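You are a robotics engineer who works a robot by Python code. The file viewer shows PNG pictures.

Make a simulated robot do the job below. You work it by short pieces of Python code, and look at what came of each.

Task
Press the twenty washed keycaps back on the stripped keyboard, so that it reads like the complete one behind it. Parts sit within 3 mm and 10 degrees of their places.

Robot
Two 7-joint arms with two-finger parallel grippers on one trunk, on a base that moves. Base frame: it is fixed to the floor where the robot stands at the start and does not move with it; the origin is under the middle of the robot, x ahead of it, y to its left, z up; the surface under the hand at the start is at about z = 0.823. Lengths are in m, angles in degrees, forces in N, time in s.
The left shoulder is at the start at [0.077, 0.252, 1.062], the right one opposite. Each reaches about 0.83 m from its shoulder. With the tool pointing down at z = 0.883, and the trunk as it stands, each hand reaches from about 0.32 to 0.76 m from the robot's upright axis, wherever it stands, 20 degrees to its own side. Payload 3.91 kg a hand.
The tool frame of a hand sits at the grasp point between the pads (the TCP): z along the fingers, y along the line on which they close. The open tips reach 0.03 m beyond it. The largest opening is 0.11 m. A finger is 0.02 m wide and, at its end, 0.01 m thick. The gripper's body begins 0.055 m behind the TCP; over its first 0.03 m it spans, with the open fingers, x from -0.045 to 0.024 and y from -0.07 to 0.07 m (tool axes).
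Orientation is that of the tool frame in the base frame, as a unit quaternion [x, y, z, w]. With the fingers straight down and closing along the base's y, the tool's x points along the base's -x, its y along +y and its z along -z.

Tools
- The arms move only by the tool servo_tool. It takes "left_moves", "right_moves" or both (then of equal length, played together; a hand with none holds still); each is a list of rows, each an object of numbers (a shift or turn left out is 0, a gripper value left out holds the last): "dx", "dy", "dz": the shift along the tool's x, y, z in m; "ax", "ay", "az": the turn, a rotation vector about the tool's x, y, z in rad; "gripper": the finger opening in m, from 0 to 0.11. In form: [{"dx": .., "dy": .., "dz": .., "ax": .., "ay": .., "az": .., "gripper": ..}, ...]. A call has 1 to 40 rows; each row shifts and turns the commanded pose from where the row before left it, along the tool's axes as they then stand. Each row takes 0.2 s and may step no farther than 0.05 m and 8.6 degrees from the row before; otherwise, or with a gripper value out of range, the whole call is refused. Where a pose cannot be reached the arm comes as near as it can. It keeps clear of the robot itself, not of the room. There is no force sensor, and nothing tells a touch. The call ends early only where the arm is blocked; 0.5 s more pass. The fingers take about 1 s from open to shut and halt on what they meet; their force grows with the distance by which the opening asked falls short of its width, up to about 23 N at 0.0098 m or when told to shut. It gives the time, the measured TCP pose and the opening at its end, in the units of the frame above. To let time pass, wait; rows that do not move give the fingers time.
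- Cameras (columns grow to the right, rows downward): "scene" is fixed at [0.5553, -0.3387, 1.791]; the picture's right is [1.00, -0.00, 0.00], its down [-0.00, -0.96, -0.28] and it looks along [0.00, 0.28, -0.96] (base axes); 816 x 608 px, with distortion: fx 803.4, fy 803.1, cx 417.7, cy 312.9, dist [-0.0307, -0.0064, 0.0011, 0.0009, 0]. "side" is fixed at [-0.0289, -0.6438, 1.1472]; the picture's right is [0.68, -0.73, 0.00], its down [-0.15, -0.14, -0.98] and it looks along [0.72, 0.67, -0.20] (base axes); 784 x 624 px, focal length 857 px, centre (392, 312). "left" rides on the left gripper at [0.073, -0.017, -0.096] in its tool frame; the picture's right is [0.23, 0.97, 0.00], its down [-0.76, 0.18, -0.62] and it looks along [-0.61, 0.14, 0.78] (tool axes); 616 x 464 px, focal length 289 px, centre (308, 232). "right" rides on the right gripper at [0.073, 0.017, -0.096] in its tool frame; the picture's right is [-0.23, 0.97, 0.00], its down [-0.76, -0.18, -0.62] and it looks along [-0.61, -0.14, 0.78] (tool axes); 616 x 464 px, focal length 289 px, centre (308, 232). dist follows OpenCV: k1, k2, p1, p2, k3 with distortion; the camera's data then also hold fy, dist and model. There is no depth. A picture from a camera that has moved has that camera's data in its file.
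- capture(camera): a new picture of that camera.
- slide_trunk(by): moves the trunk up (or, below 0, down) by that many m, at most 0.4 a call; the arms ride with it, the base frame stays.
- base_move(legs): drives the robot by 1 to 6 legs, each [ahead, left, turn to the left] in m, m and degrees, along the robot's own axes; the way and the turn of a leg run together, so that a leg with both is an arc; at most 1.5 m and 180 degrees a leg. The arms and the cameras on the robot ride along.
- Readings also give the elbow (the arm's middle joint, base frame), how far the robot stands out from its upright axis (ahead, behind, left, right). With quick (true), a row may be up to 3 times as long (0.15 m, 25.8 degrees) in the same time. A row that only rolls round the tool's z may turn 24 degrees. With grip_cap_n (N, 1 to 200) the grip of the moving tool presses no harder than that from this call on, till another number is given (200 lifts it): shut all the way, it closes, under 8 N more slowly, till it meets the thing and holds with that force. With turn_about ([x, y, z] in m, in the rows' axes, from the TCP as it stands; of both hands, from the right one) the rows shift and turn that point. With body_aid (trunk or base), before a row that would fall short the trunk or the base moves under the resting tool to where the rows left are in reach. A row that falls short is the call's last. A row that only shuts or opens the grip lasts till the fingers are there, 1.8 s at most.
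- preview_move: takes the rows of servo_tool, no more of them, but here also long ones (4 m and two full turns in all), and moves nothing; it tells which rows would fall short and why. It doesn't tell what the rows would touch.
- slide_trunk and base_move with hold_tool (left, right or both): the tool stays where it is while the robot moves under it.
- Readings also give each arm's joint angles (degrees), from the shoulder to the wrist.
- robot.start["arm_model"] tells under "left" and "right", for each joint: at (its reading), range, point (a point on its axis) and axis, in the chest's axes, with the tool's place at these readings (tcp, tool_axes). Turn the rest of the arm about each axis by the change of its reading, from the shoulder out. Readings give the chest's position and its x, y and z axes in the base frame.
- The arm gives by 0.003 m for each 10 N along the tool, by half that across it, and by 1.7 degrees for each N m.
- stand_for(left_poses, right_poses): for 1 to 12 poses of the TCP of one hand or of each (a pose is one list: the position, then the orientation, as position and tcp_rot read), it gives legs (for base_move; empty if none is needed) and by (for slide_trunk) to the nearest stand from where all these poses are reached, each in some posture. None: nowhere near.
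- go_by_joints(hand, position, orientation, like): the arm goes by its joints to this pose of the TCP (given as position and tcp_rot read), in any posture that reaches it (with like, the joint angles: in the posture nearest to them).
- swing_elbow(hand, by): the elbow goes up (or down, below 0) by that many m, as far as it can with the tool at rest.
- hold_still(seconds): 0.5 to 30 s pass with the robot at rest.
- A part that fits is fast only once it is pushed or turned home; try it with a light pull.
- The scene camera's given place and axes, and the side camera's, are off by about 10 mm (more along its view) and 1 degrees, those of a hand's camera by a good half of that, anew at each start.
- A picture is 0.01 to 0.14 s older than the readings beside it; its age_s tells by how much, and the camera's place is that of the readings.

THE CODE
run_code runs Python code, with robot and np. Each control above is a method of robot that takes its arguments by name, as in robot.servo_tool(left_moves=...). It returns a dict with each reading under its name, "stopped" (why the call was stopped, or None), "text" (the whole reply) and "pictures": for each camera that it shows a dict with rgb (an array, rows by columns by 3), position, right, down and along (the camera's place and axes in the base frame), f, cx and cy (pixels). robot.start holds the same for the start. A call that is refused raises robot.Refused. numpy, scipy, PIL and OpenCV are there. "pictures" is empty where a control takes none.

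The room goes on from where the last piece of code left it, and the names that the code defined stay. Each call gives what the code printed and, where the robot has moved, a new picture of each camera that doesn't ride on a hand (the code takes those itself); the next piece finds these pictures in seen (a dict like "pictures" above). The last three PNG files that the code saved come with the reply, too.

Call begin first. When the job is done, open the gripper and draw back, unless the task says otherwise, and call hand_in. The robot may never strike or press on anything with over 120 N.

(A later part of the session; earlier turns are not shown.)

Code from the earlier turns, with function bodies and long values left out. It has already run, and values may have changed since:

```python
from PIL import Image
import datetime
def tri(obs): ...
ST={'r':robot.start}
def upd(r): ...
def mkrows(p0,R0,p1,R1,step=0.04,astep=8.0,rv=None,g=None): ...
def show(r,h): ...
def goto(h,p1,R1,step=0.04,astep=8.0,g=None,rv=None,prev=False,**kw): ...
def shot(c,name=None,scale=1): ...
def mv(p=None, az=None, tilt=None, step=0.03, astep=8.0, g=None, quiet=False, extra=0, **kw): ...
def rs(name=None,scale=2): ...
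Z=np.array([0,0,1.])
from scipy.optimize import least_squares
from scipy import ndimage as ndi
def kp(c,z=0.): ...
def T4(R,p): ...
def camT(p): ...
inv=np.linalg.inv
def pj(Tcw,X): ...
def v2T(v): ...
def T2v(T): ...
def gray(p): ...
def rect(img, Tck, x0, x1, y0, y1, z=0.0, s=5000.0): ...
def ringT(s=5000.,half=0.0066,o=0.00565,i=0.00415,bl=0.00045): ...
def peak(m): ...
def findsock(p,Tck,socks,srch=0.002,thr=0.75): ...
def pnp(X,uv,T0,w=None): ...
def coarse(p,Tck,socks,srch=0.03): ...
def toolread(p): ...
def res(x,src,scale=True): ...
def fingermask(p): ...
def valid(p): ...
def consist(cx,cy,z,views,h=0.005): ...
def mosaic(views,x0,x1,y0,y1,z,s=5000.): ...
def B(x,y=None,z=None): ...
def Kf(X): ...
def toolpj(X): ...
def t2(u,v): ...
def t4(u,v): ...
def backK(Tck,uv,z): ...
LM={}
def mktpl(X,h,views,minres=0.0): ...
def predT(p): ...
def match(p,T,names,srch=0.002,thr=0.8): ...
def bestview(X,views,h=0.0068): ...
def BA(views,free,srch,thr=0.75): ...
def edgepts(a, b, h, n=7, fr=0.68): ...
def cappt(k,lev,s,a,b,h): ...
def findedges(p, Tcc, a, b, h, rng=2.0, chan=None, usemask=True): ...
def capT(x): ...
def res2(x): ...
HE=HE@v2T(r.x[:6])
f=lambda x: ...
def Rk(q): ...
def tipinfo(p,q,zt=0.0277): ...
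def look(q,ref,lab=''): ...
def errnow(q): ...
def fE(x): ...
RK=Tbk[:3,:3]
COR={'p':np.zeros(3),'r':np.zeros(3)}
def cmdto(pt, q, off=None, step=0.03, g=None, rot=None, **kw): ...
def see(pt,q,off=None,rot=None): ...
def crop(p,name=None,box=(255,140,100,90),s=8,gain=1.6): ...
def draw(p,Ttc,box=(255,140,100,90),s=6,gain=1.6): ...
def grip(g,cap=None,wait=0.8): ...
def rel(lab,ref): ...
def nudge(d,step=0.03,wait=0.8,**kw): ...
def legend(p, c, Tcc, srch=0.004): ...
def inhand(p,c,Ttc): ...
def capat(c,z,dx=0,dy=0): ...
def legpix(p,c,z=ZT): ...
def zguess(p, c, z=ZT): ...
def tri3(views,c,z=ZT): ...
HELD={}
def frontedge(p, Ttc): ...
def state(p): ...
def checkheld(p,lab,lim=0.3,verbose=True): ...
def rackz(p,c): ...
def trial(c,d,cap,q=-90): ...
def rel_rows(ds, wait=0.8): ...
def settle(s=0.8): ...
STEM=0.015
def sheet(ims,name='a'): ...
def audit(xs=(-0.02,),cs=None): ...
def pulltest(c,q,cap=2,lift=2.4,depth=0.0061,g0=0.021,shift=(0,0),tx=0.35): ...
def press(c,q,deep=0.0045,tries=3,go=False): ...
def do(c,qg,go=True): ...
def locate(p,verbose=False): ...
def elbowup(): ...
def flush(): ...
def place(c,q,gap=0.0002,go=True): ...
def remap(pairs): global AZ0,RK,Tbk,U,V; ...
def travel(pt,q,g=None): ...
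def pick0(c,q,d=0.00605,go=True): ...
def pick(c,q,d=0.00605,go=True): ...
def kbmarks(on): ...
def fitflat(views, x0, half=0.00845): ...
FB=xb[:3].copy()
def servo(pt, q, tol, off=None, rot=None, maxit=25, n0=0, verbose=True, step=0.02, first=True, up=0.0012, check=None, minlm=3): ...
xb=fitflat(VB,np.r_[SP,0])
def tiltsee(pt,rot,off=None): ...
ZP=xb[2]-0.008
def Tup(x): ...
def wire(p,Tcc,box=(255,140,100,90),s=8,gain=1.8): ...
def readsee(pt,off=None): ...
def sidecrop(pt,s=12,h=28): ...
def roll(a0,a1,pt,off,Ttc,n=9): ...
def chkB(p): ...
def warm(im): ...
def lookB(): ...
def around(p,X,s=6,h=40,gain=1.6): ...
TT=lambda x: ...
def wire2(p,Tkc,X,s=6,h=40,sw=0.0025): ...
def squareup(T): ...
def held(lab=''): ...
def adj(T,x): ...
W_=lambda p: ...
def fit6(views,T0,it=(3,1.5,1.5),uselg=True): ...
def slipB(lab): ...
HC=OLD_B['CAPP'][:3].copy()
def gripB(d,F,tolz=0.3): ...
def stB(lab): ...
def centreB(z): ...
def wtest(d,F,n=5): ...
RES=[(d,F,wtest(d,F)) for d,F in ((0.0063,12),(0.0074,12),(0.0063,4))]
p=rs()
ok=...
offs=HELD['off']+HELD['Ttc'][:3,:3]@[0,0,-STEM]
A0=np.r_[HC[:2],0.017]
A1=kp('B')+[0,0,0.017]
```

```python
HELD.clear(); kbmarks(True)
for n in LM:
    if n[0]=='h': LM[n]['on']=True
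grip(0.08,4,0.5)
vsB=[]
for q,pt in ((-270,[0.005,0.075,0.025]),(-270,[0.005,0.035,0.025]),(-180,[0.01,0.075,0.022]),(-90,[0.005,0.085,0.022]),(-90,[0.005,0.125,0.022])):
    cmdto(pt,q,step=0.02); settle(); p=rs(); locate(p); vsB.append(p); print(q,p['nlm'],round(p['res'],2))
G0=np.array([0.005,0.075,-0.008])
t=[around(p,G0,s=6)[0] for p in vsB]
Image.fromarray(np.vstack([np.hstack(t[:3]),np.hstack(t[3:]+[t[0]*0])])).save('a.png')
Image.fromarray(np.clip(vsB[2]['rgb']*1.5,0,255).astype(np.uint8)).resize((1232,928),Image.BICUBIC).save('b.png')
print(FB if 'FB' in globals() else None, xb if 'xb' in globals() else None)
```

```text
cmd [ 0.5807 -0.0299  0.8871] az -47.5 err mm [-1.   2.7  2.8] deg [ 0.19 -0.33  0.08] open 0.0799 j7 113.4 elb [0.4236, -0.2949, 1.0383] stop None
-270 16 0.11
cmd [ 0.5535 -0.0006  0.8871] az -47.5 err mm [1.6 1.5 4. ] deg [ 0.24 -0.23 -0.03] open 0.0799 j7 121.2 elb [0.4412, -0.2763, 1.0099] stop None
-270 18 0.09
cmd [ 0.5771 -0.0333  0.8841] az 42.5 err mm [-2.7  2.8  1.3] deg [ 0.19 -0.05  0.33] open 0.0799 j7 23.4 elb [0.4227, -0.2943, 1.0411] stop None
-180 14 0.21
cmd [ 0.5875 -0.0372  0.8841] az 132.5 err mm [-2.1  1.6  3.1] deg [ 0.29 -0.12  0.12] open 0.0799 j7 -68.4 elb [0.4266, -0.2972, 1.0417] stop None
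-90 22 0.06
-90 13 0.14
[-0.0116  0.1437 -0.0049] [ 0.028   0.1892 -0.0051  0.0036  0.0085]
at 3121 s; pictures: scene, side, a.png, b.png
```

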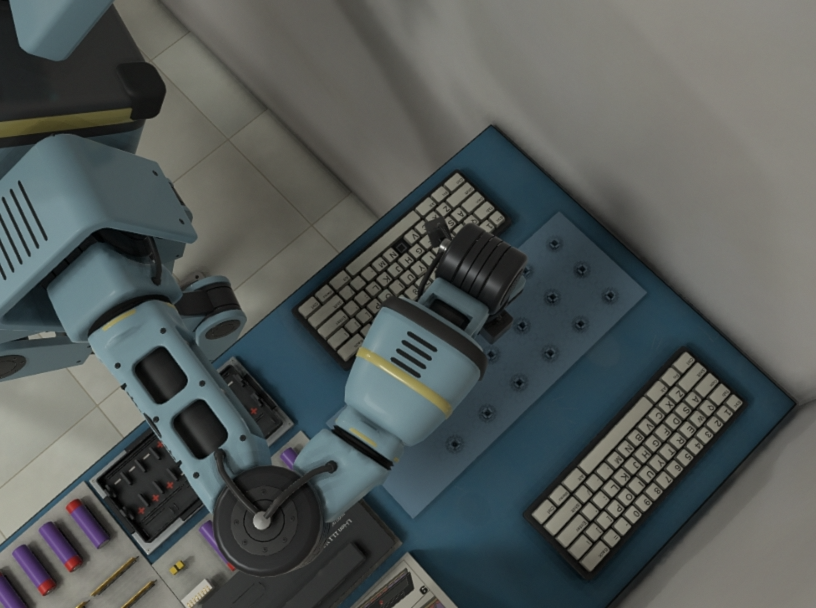

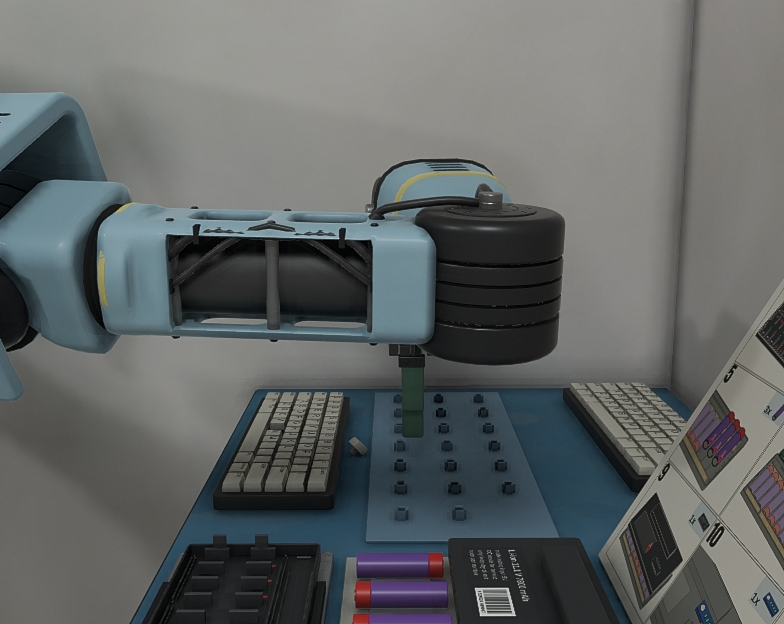

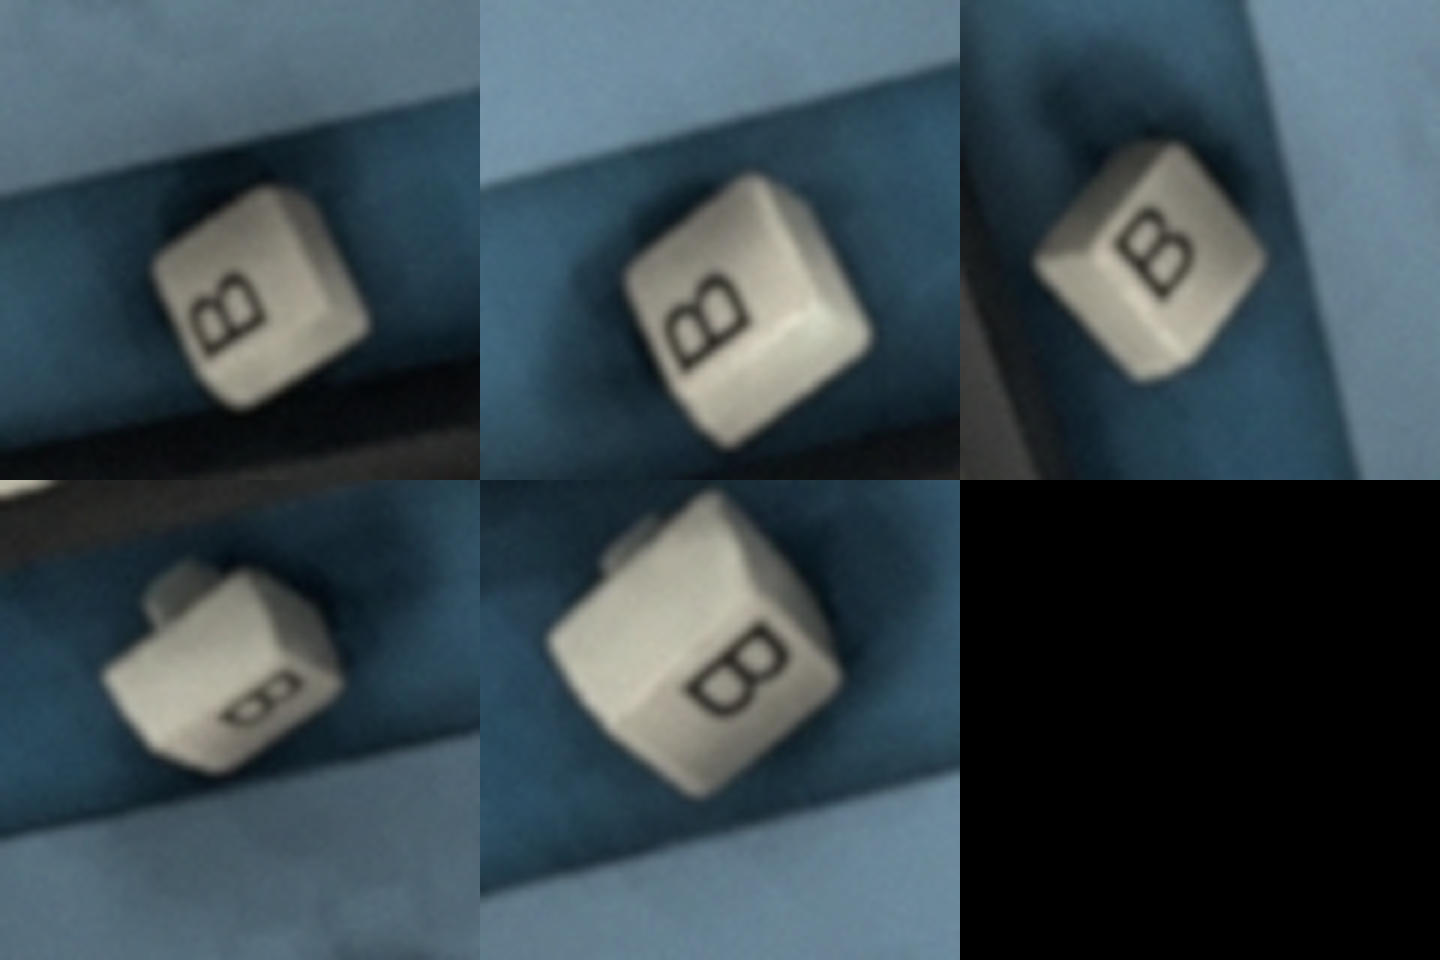

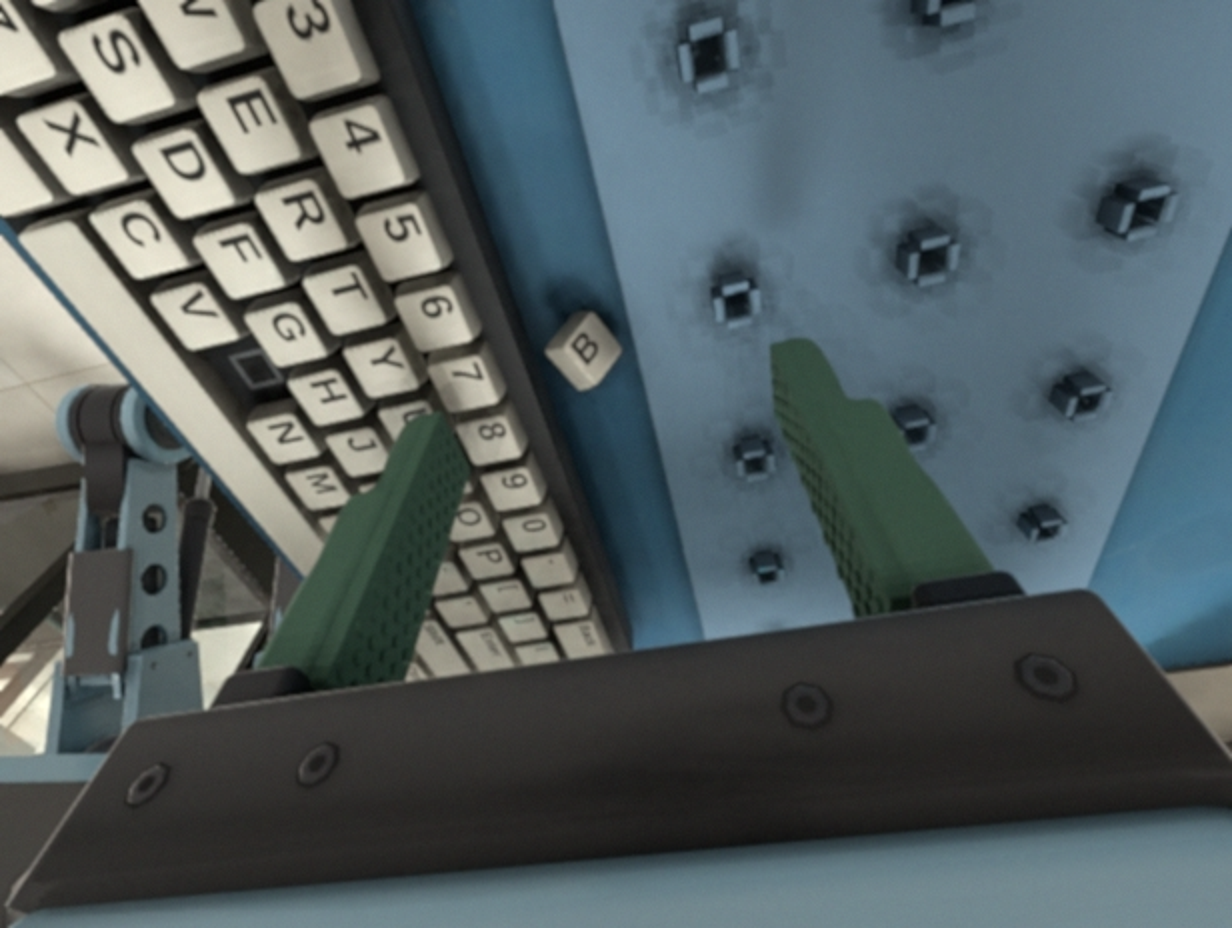

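```python
print(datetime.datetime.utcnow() if hasattr(datetime,'datetime') else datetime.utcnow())
# top-face corners in views 0,2,4 (6x crops): order cap (-x,+y),(+x,+y),(+x,-y),(-x,-y)
cn={0:[(200,372),(152,265),(268,185),(325,300)],2:[(130,232),(215,140),(305,255),(210,360)],4:[(285,115),(365,200),(222,322),(135,235)]}
def Tmush(y,pos):
    s,c_=np.sin(np.radians(y)),np.cos(np.radians(y)); zz=np.array([-s*0.772,c_*0.772,0.636]); xx=np.array([-s*0.636,c_*0.636,-0.772]); return T4(np.c_[xx,np.cross(zz,xx),zz],pos)
Mt=np.array([[-1,1,0],[1,1,0],[1,-1,0],[-1,-1,0]])*0.0074
r=least_squares(lambda x:np.concatenate([(pj(vsB[i]['Tck']@Tmush(x[3],x[:3]),Mt)-((np.array(cn[i])+0.5)/6-0.5+around(vsB[i],G0)[1][:2])).ravel() for i in cn]),[0.003,0.075,-0.004,25],x_scale=[1e-3]*3+[5]); print(r.x,np.abs(r.fun).mean())
Tm=fit6(vsB,Tmush(r.x[3],r.x[:3]))
t=[wire2(p,Tm,G0) for p in vsB]
Image.fromarray(np.vstack([np.hstack(t[:3]),np.hstack(t[3:]+[t[0]*0])])).save('a.png')
print('skirt edge',((Tm@[.00845,0,-.008,1])[:3]*1000).round(1),'stem edge',((Tm@[.0025,0,-.015,1])[:3]*1000).round(1),'band',((Tm@[0,0,-.0065,1])[:3]*1000).round(1),'tilt',np.degrees(np.arccos(Tm[2,2])))
p=vsB[2]; ims=[]
for z in (0.0,ZP):
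    im=rect(gray(p),p['Tck'],-0.03,0.03,0.04,0.10,z,8000); ims.append(np.clip(im*2.2,0,255).astype(np.uint8))
    prof=im[:,20:80].mean(1); gq=np.abs(np.gradient(ndi.gaussian_filter1d(prof,2))); from scipy.signal import find_peaks
    pk=find_peaks(gq,height=0.4)[0]; print(z,[(round(100-k/8,1),round(float(gq[k]),1)) for k in pk])
Image.fromarray(np.hstack(ims)).save('b.png')
```

```text
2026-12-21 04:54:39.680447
[ 0.0035  0.0729 -0.0054 20.4063] 0.7242009304341804
fit [ 3.63 72.93 -4.29] [-48.2  30.6 104.6] 179 4 0.19
skirt edge [  4.   72.6 -15.9] stem edge [  7.6  64.1 -16. ] band [ 5.6 68.5 -8.6] tilt 48.832429864846844
0.0 [(np.float64(84.6), 4.1), (np.float64(82.0), 0.5), (np.float64(60.8), 0.7), (np.float64(57.6), 1.0), (np.float64(53.4), 1.9), (np.float64(45.8), 1.2), (np.float64(42.5), 2.8), (np.float64(40.6), 1.2)]
-0.01313452417288864 [(np.float64(83.6), 3.8), (np.float64(80.8), 0.4), (np.float64(58.0), 0.8), (np.float64(57.6), 0.8), (np.float64(54.1), 0.9), (np.float64(49.5), 1.8), (np.float64(41.1), 0.9)]
at 3121 s; pictures: a.png, b.png
```

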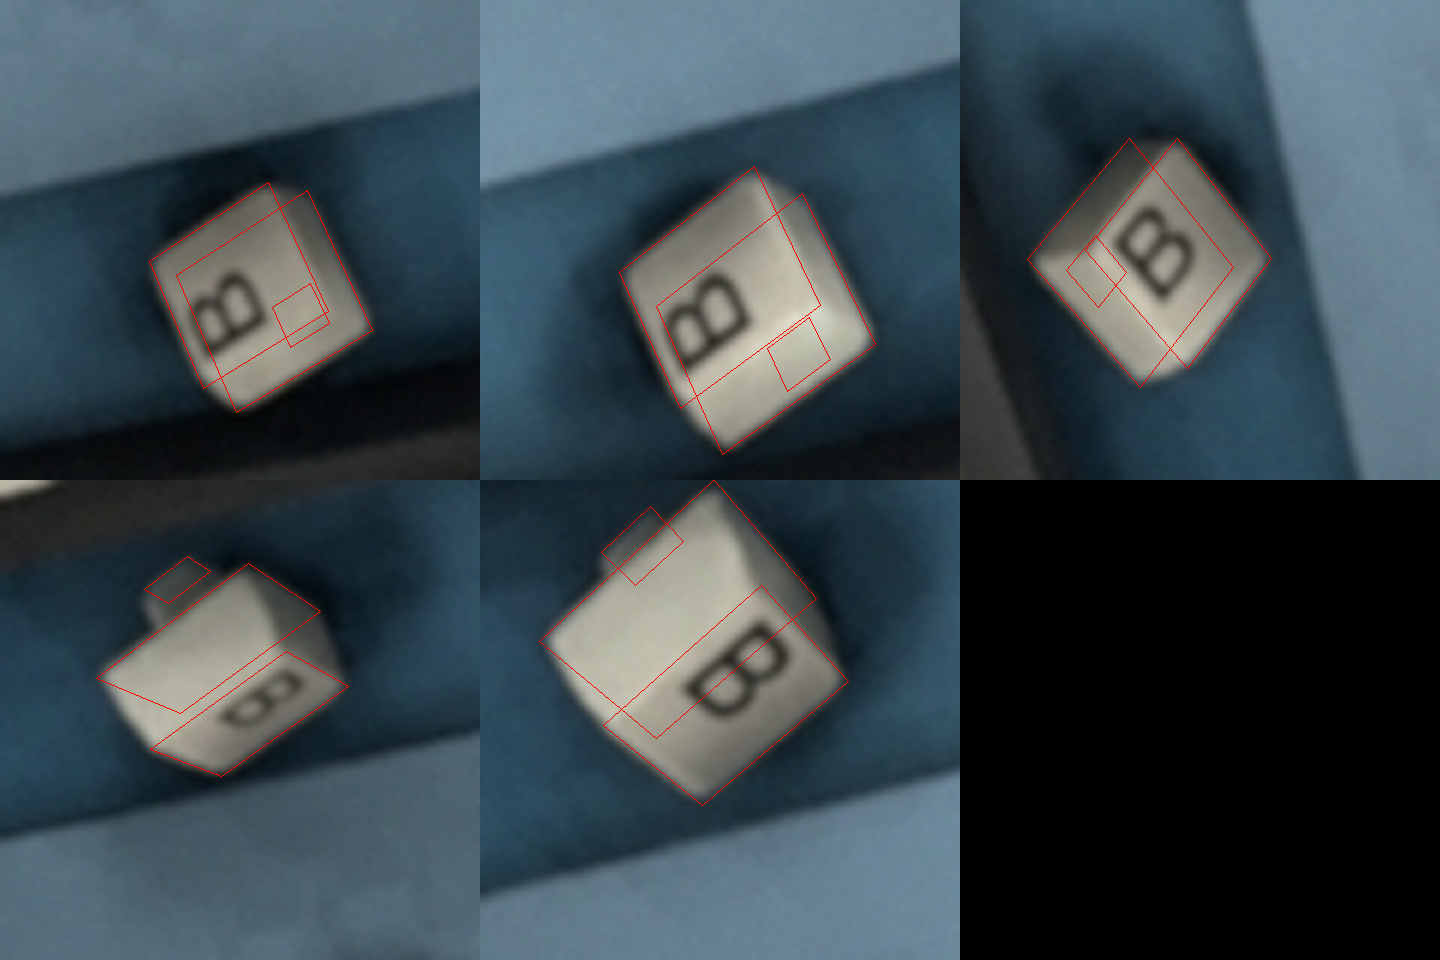

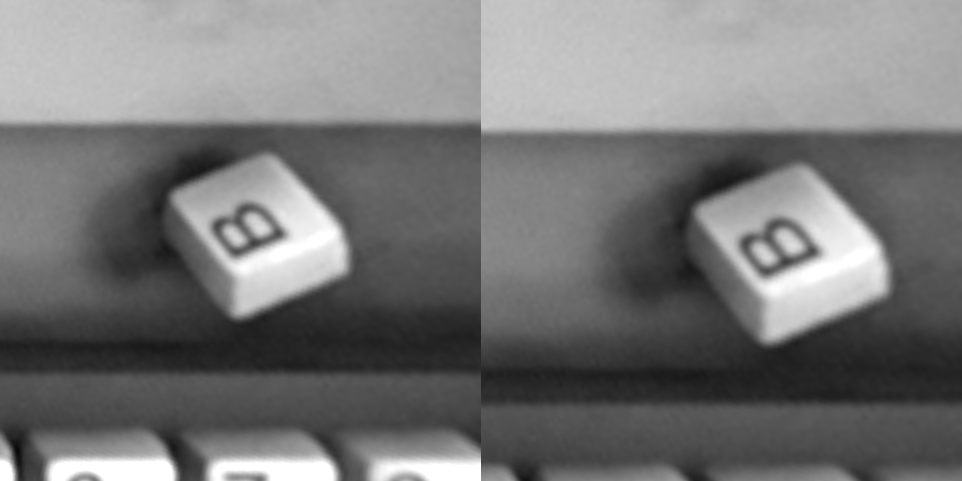

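```python
yaw=np.degrees(np.arctan2(-Tm[1,1],-Tm[0,1])); print('cap yaw',yaw)
hy=21.0; qg=-270+hy; ax=np.array([np.cos(np.radians(hy)),np.sin(np.radians(hy)),0]); vv=np.cross([0,0,1],ax); RG=-5*ax
PG=(Tm@[0,0,-0.0065,1])[:3]+vv*0.005; PG[2]=-0.0108; print(PG)
cmdto([0.005,0.085,0.025],-90,step=0.02); cmdto([0.005,0.08,0.025],qg,step=0.02,g=0.023); settle()
p,e,good=servo(PG+[0,0.001,0.022],qg,[1,0.7,1],rot=RG,step=0.005)
p,e,good=servo(PG+[0,0.0005,0.0145],qg,[0.7,0.5,0.8],rot=RG,step=0.003)
a=wire2(p,Tm,G0,s=6,h=60); b=sidecrop(PG+[0,0,0.005],s=12,h=30)
Image.fromarray(np.hstack([a,b])).save('a.png'); print(ST['r']['right_elbow'],ST['r']['right_opening'])
```

```text
cap yaw 22.95806024569834
[ 0.0038  0.0731 -0.0108]
cmd [ 0.5875 -0.0372  0.8871] az 132.5 err mm [-1.7  2.6  3.5] deg [ 0.18 -0.07 -0.03] open 0.0799 j7 -68.1 elb [0.4274, -0.2969, 1.0375] stop None
cmd [ 0.5832 -0.0295  0.8731] az -26.5 err mm [-0.9  1.9  3.6] deg [ 0.29 -0.05  0.13] open 0.0227 j7 89.7 elb [0.4307, -0.2939, 1.0305] stop None
   servo 2 tries, last [-0.12, 0.08, -0.61] rot [ 0.23  0.27 -0.36] lm 23 res 0.08 
cmd [ 0.5814 -0.0287  0.8653] az -26.5 err mm [-2.8  2.6  4.9] deg [ 0.4  -0.08  0.12] open 0.0227 j7 90.0 elb [0.4247, -0.2929, 1.0302] stop None
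   servo 2 tries, last [-0.43, 0.49, 0.2] rot [ 0.26  0.3  -0.37] lm 19 res 0.08 
[0.4278, -0.2936, 1.0284] 0.0227
at 3134 s; pictures: scene, side, a.png
```

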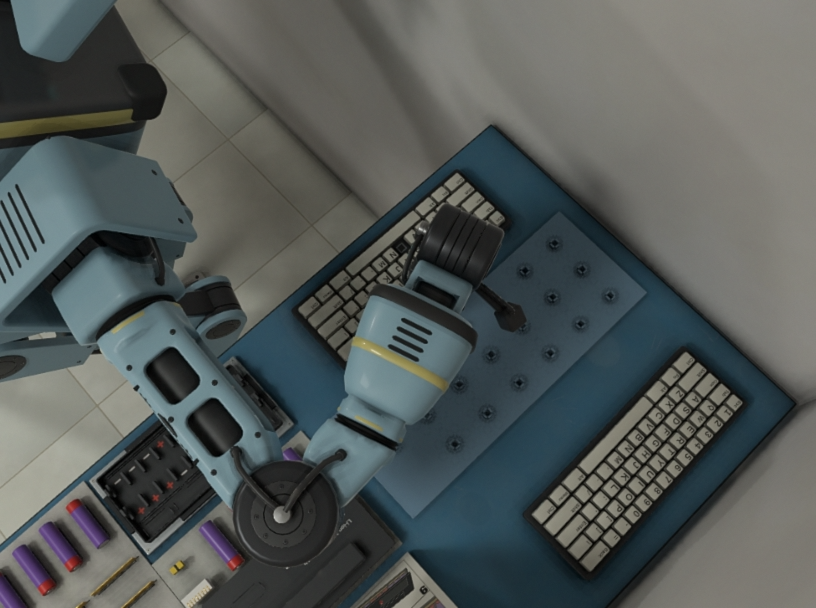

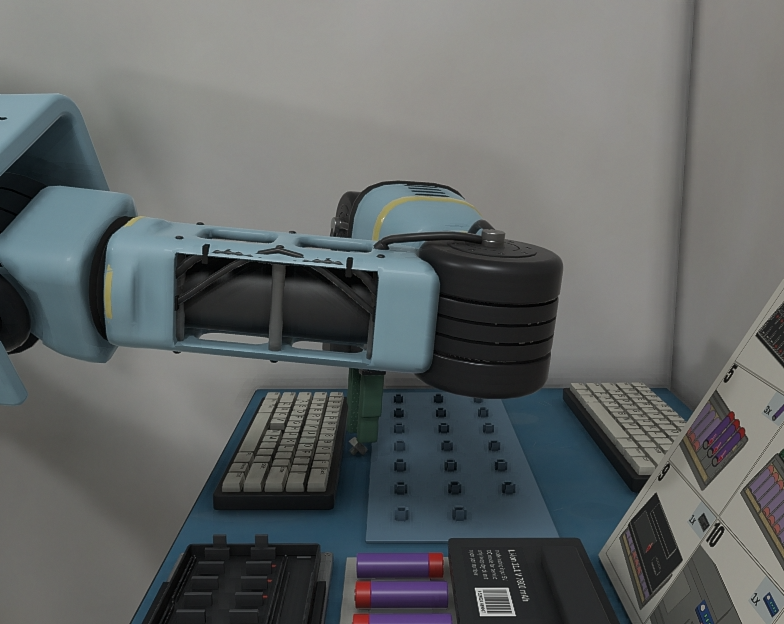

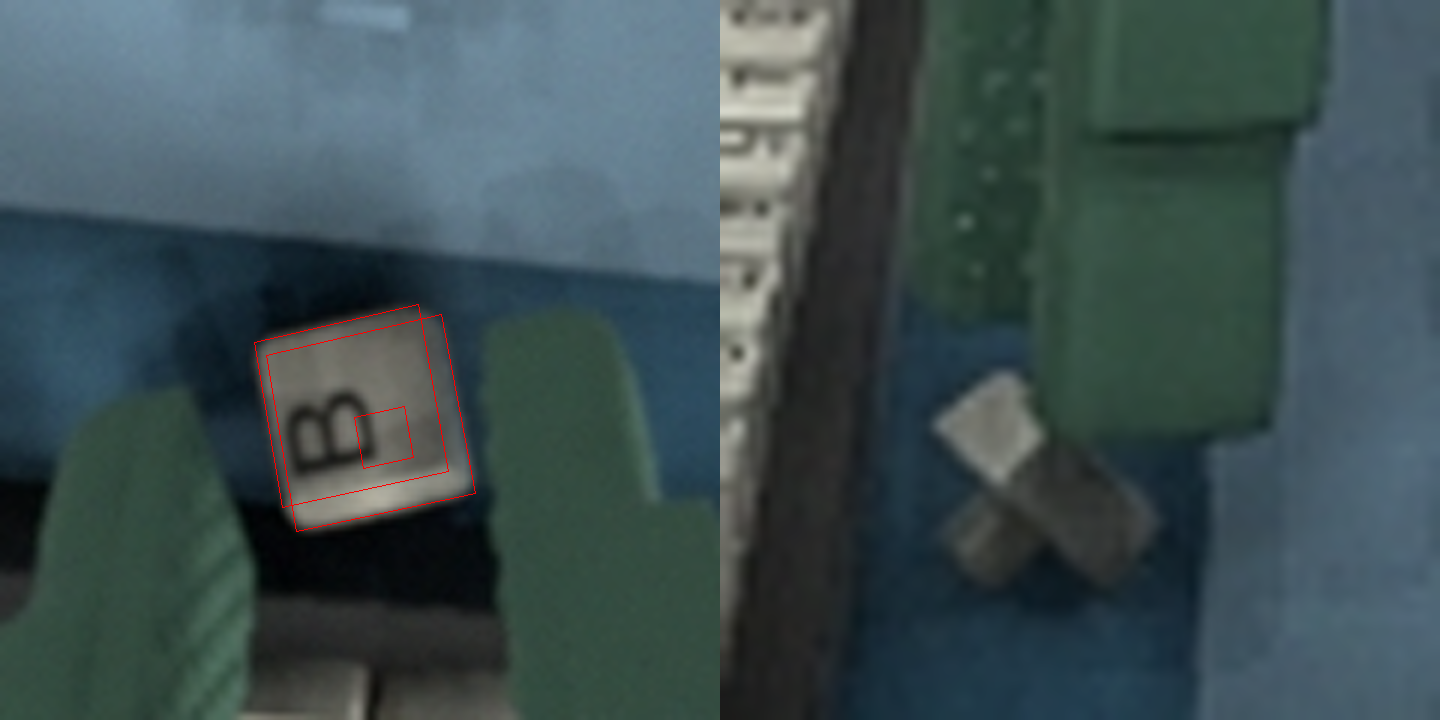

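```python
for h in (0.009,0.004):
    p,e,good=servo(PG+[0,0.0004,h],qg,[0.8,0.6,0.9],rot=RG,step=0.002)
p,e,good=servo(PG+[0,0,0.0002],qg,[0.7,0.5,0.55],rot=RG,step=0.002); assert good
t0_=[wire2(p,Tm,G0,s=5,h=50),sidecrop(PG+[0,0,0.005],s=10,h=25)]; T0=p['Tkt']; print(legend(p,'B',p['Tck']@Tm))
w=grip(0.0,4,1.2); p=rs(); T=locate(p); print(w,p['nlm'],((T-T0)[:3,3]*1000).round(2))
Ttc3=inv(T)@Tm; print(inhand(p,'B',Ttc3))
t1_=[wire2(p,Tm,G0,s=5,h=50),sidecrop(PG+[0,0,0.005],s=10,h=25)]
Image.fromarray(np.vstack([np.hstack(t0_),np.hstack(t1_)])).save('a.png'); print(Ttc3.round(4))
```

```text
servo 3 tries, last [0.33, 0.19, 0.0] rot [ 0.22  0.28 -0.37] lm 16 res 0.07 
   servo 1 tries, last [0.34, 0.19, 0.63] rot [ 0.18  0.27 -0.38] lm 13 res 0.09 
cmd [ 0.5821 -0.0284  0.8514] az -26.5 err mm [-2.8  1.2  2.9] deg [ 0.26 -0.16  0.12] open 0.0227 j7 89.8 elb [0.4264, -0.2942, 1.0282] stop None
   servo 2 tries, last [0.69, 0.14, 0.34] rot [ 0.19  0.27 -0.38] lm 12 res 0.10 
[ 0.1773 -0.0436  0.9283]
0.0163 13 [-0.   -0.   -0.01]
(array([-0.0013, -0.0002,  0.0217]), array([ 0.1488, -0.2123,  0.9171]))
[[ 0.7176 -0.0389  0.6958 -0.0014]
 [-0.0111 -0.9994 -0.0445 -0.0004]
 [ 0.6968  0.0242 -0.7172  0.0216]
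 [ 0.      0.      0.      1.    ]]
at 3144 s; pictures: scene, side, a.png
```

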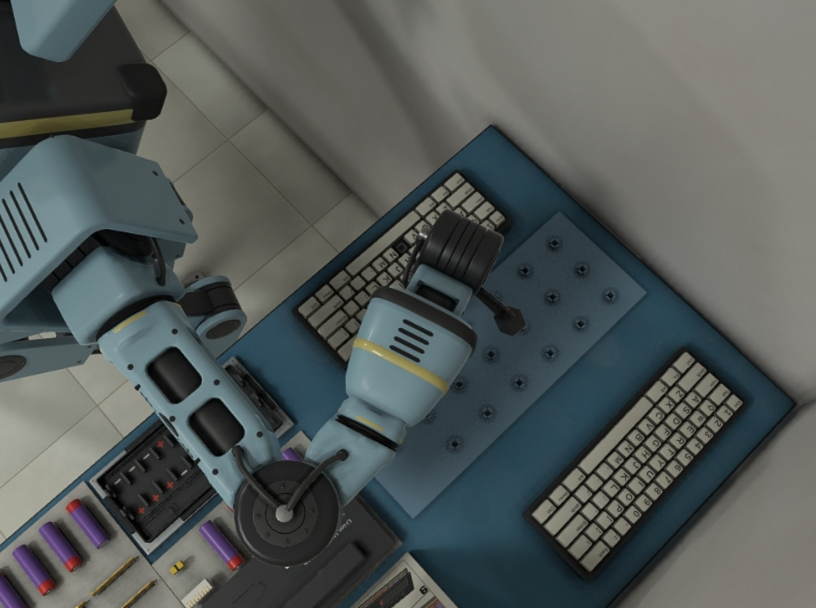

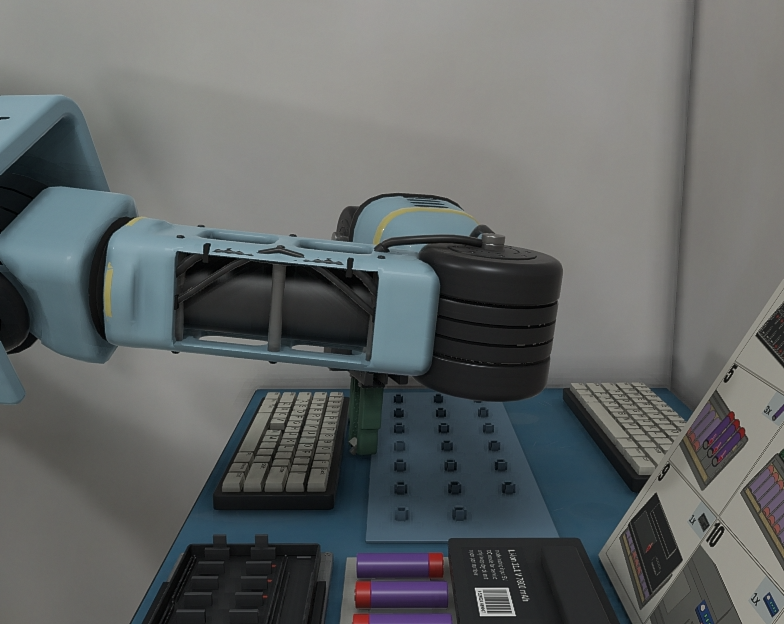

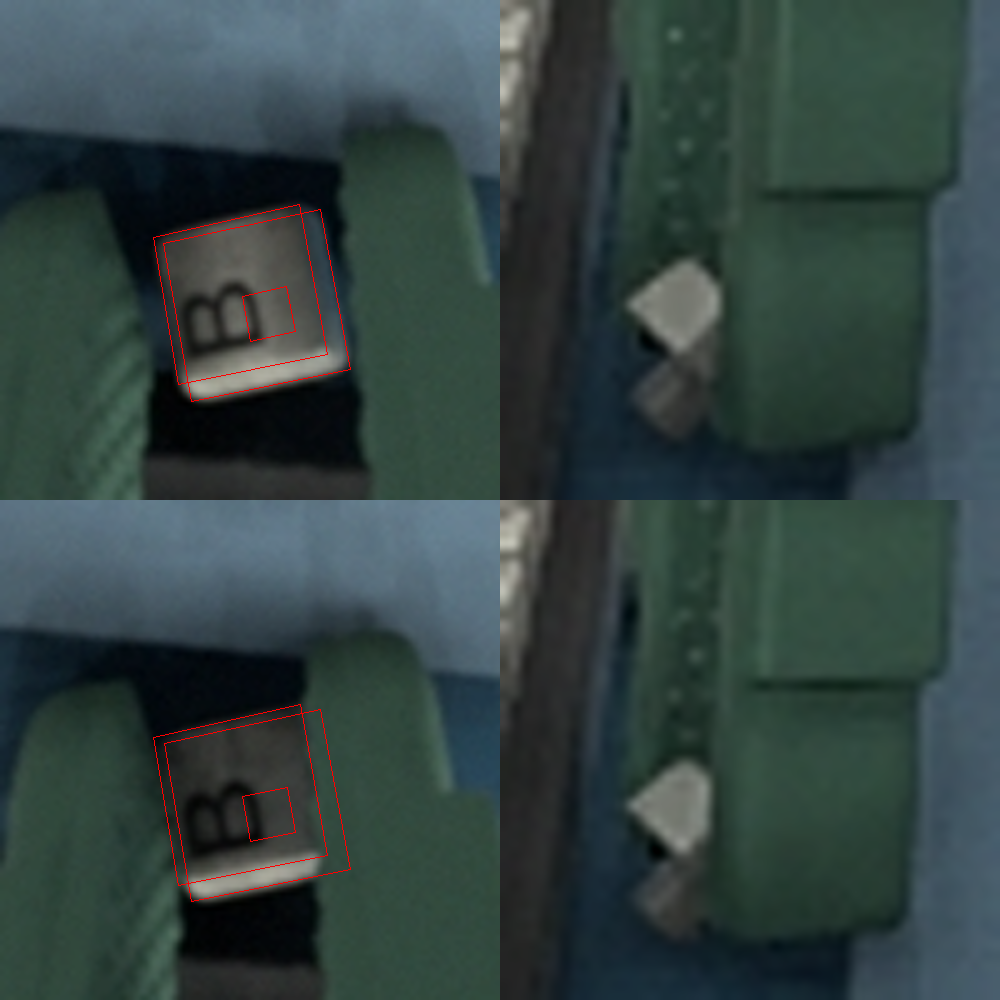

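```python
zz=np.array([np.sin(np.radians(44.6)),0,-np.cos(np.radians(44.6))]); yy=np.array([0,-1.,0])
TtcB=T4(np.c_[np.cross(yy,zz),yy,zz],Ttc3[:3,3]); o,lg=inhand(p,'B',TtcB); TtcB[:3,3]=o; print(inhand(p,'B',TtcB))
offs=(TtcB@[0,0,-STEM,1])[:3]; offc=(TtcB@[0,0,-0.0065,1])[:3]; aU=44.6
def okB(lab,pr=False):
    p=rs(); o,lg=inhand(p,'B',TtcB); held(lab)
    if pr: print(lab,None if lg is None else lg.round(2),p['open'])
    if lg is None or np.abs(lg[:2]).max()>0.25:
        T=locate(p); print('AT',((T@TtcB)[:3,3]*1000).round(1),lg); Image.fromarray(wire(p,inv(HE)@TtcB,box=(255,150,100,100))).save('a.png'); raise RuntimeError('moved in the grip at '+lab)
    return p
for k in range(8): rel_rows([RK@np.array([0,0.0004,0.002])],0.5); p=okB('lift',k==7)
T=locate(p); A0=(T@np.r_[offc,1])[:3]; print(A0)
way=[A0,np.array([-0.035,0.078,0.008]),np.array([-0.0556,0.105,0.008])]
for a,b in zip(way,way[1:]):
    n=int(np.ceil(np.linalg.norm(b-a)/0.004))
    for i in range(1,n+1):
        cmdto(a+(b-a)*i/n,qg,off=offc,rot=RG,step=0.002); settle(0.5); p=okB('carry',i==n)
T=locate(p); print((T@np.r_[offc,1])[:3],ST['r']['right_elbow'])
```

```text
(array([-0.0013, -0.0001,  0.0217]), array([ 0.0028, -0.0011,  0.9136]))
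lift [ 0.   -0.01  0.92] 0.0163
[0.0057 0.0715 0.0075]
cmd [ 0.588  -0.0289  0.8674] az -26.5 err mm [-3.   2.4  2.5] deg [ 0.26 -0.16  0.12] open 0.0163 j7 89.2 elb [0.4312, -0.2878, 1.0277] stop None
cmd [ 0.5911 -0.0268  0.8675] az -26.5 err mm [-3.   1.5  3.1] deg [ 0.26 -0.16  0.01] open 0.0163 j7 89.1 elb [0.4343, -0.2872, 1.0209] stop None
cmd [ 0.5942 -0.0247  0.8675] az -26.5 err mm [-3.6  1.8  2.8] deg [ 0.26 -0.16  0.12] open 0.0163 j7 89.1 elb [0.4339, -0.2826, 1.0115] stop None
cmd [ 0.5974 -0.0226  0.8675] az -26.5 err mm [-4.3  2.4  2.8] deg [ 0.26 -0.16  0.12] open 0.0163 j7 89.0 elb [0.4363, -0.2793, 1.0112] stop None
cmd [ 0.6036 -0.0184  0.8676] az -26.5 err mm [-3.2  2.5  3.5] deg [ 0.26 -0.16  0.12] open 0.0163 j7 88.6 elb [0.4437, -0.2725, 1.0002] stop None
cmd [ 0.6067 -0.0163  0.8677] az -26.5 err mm [-3.5  1.9  3.7] deg [ 0.26 -0.16  0.01] open 0.0163 j7 88.6 elb [0.4461, -0.2711, 0.9937] stop None
cmd [ 0.6098 -0.0143  0.8677] az -26.5 err mm [-4.5  2.9  3.7] deg [ 0.26 -0.16  0.12] open 0.0163 j7 88.5 elb [0.4471, -0.268, 0.9954] stop None
cmd [ 0.6129 -0.0122  0.8678] az -26.5 err mm [-3.4  2.2  2. ] deg [ 0.26 -0.16  0.12] open 0.0163 j7 88.3 elb [0.4486, -0.2644, 0.9912] stop None
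cmd [ 0.6192 -0.008   0.8679] az -26.5 err mm [-2.8  1.7  2.8] deg [ 0.26 -0.16  0.12] open 0.0163 j7 87.8 elb [0.4542, -0.2579, 0.9861] stop None
carry [-0.   -0.01  0.92] 0.0163
cmd [ 0.6229 -0.0086  0.8679] az -26.5 err mm [-4.1  1.9  3.1] deg [ 0.26 -0.16  0.01] open 0.0163 j7 87.2 elb [0.4558, -0.2535, 0.983] stop None
cmd [ 0.6266 -0.0093  0.8679] az -26.5 err mm [-3.7  2.5  2.6] deg [ 0.26 -0.16  0.12] open 0.0163 j7 86.7 elb [0.4564, -0.2532, 0.9825] stop None
cmd [ 0.6303 -0.0099  0.8679] az -26.5 err mm [-3.4  2.   1.5] deg [ 0.26 -0.16  0.12] open 0.0163 j7 85.9 elb [0.4583, -0.2522, 0.9808] stop None
cmd [ 0.634  -0.0105  0.8679] az -26.5 err mm [-3.8  2.   1.1] deg [ 0.26 -0.16  0.01] open 0.0163 j7 85.4 elb [0.4611, -0.2514, 0.9853] stop None
cmd [ 0.6378 -0.0112  0.8679] az -26.5 err mm [-5.3  1.6  2.2] deg [ 0.26 -0.16  0.12] open 0.0163 j7 85.0 elb [0.4611, -0.2514, 0.9853] stop None
cmd [ 0.6415 -0.0118  0.8679] az -26.5 err mm [-3.7  1.8  0.9] deg [ 0.26 -0.16  0.12] open 0.0163 j7 84.2 elb [0.4598, -0.2478, 0.9861] stop None
cmd [ 0.6452 -0.0125  0.8679] az -26.5 err mm [-4.  -0.2  2.1] deg [ 0.26 -0.16  0.01] open 0.0163 j7 83.5 elb [0.4624, -0.2491, 0.9819] stop None
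cmd [ 0.6489 -0.0131  0.8679] az -26.5 err mm [-3.6  1.3  1.7] deg [ 0.26 -0.16  0.12] open 0.0163 j7 82.7 elb [0.4658, -0.2452, 0.9824] stop None
cmd [ 0.6526 -0.0137  0.8679] az -26.5 err mm [-4.   2.2  2.1] deg [ 0.26 -0.16  0.12] open 0.0163 j7 82.1 elb [0.4625, -0.2471, 0.9849] stop None
carry [ 0.   -0.01  0.92] 0.0163
[-0.0554  0.1052  0.007 ] [0.4625, -0.2471, 0.9849]
at 3177 s; pictures: scene, side
```

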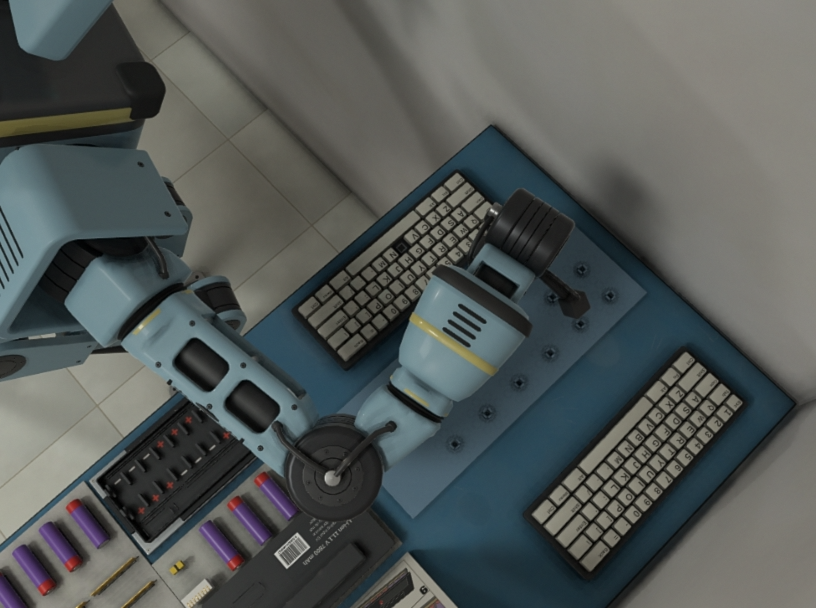

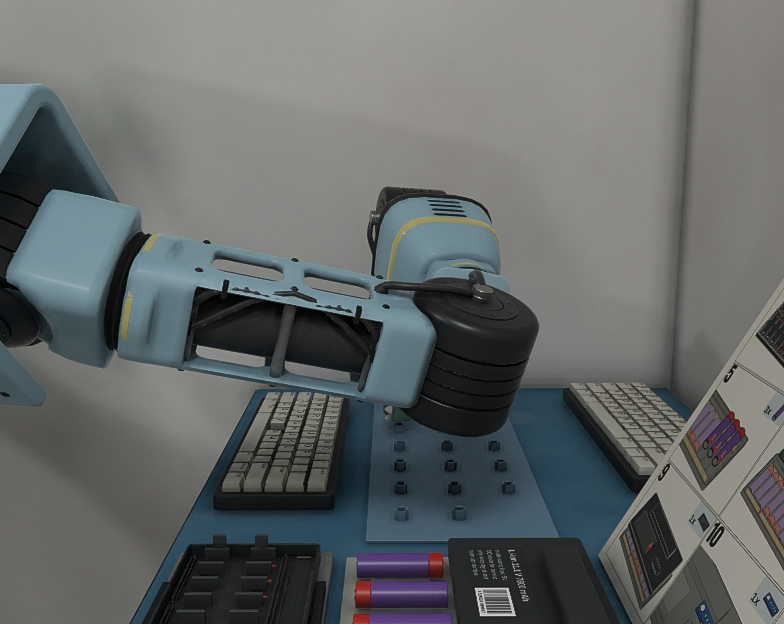

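```python
H4=np.array([-0.0556,0.113,0.011])
cmdto(H4,qg,off=offc,rot=RG,step=0.002); settle(0.5); okB('a',True)
r=upd(robot.swing_elbow(hand='right',by=0.06)); print(r['right_elbow'],r['stopped']); settle(0.5); p=okB('elbow',True)
T=locate(p); print((T@np.r_[offc,1])[:3])
cmdto(H4,qg,off=offc,step=0.002,astep=2); settle(0.5); okB('b',True)
import io,contextlib
for qq in np.linspace(qg,-90,9)[1:]:
    with contextlib.redirect_stdout(io.StringIO()): cmdto(H4,qq,off=offc,step=0.003,astep=4)
    settle(0.5); p=okB('yaw %.0f'%qq,True)
T=locate(p); print((T@np.r_[offc,1])[:3],ST['r']['right_elbow'])
```

```text
cmd [ 0.6581 -0.0196  0.8709] az -26.5 err mm [-4.   1.2  1.6] deg [ 0.26 -0.16  0.12] open 0.0163 j7 80.8 elb [0.4638, -0.2461, 0.9869] stop None
a [ 0.01 -0.01  0.92] 0.0163
[0.4673, -0.2613, 1.0438] None
elbow [ 0.01 -0.01  0.92] 0.0163
[-0.0534  0.1132  0.0093]
cmd [ 0.656  -0.0186  0.8715] az -26.5 err mm [-4.5  1.2  1.3] deg [0.04 0.07 0.05] open 0.0163 j7 84.5 elb [0.4615, -0.2615, 1.0499] stop None
b [ 0.01 -0.02  0.92] 0.0163
yaw -229 [-0.01 -0.02  0.9 ] 0.0163
yaw -209 [-0.01 -0.01  0.9 ] 0.0163
yaw -189 [-0.02 -0.02  0.91] 0.0163
yaw -170 [ 0.   -0.02  0.92] 0.0163
yaw -150 [ 0.01 -0.02  0.93] 0.0163
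yaw -130 [ 0.01 -0.02  0.92] 0.0163
yaw -110 [-0.01 -0.01  0.93] 0.0163
yaw -90 [-0.02 -0.02  0.93] 0.0163
[-0.0544  0.1123  0.0095] [0.4627, -0.2605, 1.0451]
at 3197 s; pictures: scene, side
```

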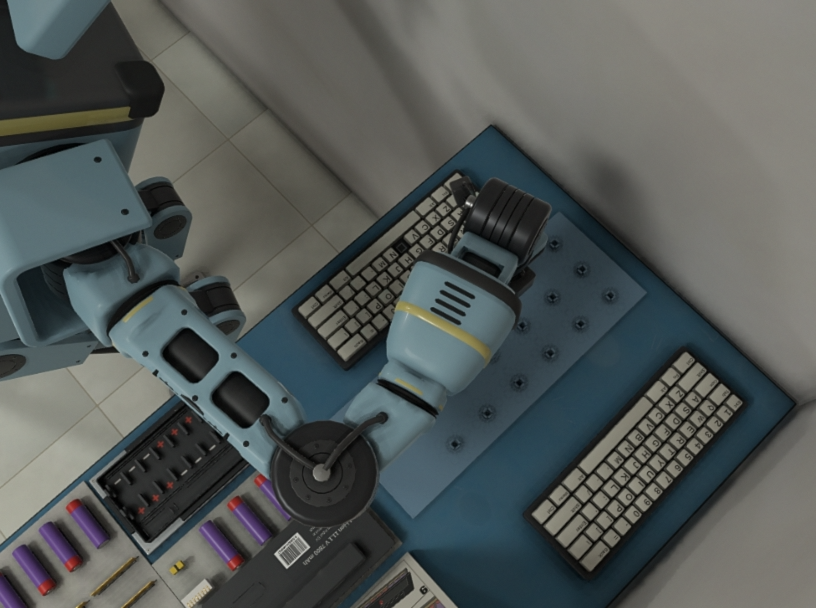

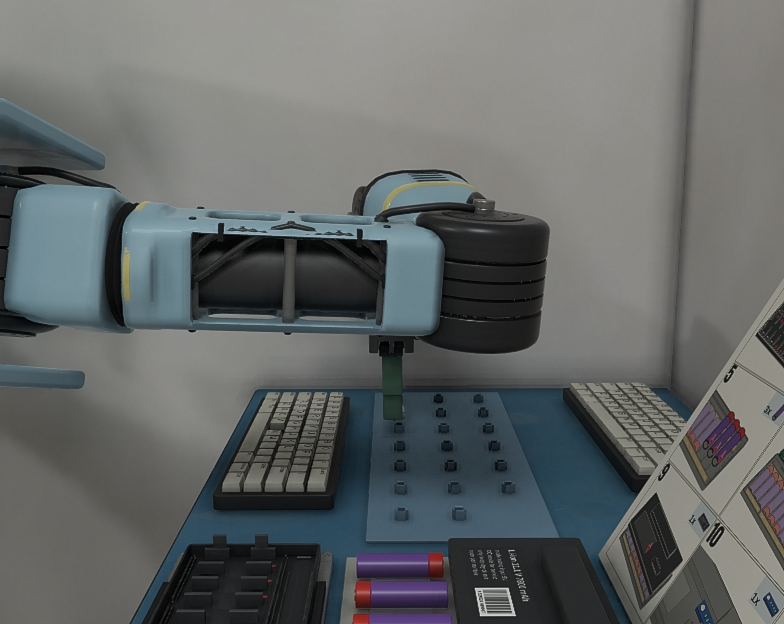

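```python
def quiet(f,*a,**k):
    with contextlib.redirect_stdout(io.StringIO()): return f(*a,**k)
kbmarks(False)
p,e,er=see(H4,-90,offc); COR['p']=COR['p']+e*0.7
for a in np.linspace(0,-aU,7)[1:]:
    quiet(cmdto,H4,-90,off=offc,rot=np.array([a,0,0.]),step=0.003,astep=3); settle(0.5); p=okB('roll %.0f'%a,True); T=locate(p); print('    ',((T@np.r_[offs,1])[:3]*1000).round(1),p['nlm'],ST['r']['right_elbow'])
HO=LM['hW']['X'].copy(); RM=np.array([-aU,0,0]); AIM=HO.copy()
p,e,good=servo(AIM+[0,0,0.005],-90,[0.8,0.8,0.8],off=offs,rot=RM,step=0.002,check=chkB)
Image.fromarray(np.hstack([wire(p,inv(HE)@TtcB,box=(255,150,100,100),s=6),sidecrop(HO+[0,0,0.008],s=12,h=25)])).save('a.png')
```

```text
roll -7 [-0.01 -0.02  0.94] 0.0163
     [-54.8 118.8   4.7] 9 [0.461, -0.2637, 1.0456]
roll -15 [-0.02 -0.02  0.93] 0.0163
     [-55.2 117.8   3.6] 9 [0.4593, -0.2666, 1.0471]
roll -22 [-0.02 -0.03  0.93] 0.0163
     [-55.2 116.6   3.2] 10 [0.4589, -0.2621, 1.0413]
roll -30 [-0.01 -0.01  0.93] 0.0163
     [-55.5 115.4   3.9] 7 [0.4625, -0.263, 1.0382]
roll -37 [-0.01 -0.02  0.93] 0.0163
     [-55.9 113.9   3.1] 5 [0.4634, -0.2598, 1.0352]
roll -45 [-0.02 -0.03  0.94] 0.0163
     [-55.9 112.4   3.6] 5 [0.4671, -0.2501, 1.025]
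cmd [ 0.6618 -0.0262  0.8673] az 132.5 err mm [-2.3  2.9  2.4] deg [ 0.31 -0.13  0.18] open 0.0163 j7 -101.3 elb [0.4687, -0.2503, 1.0264] stop None
   servo 1 tries, last [-0.14, 0.27, -0.36] rot [ 0.29  0.01 -0.11] lm 5 res 0.14
at 3207 s; pictures: scene, side, a.png
```

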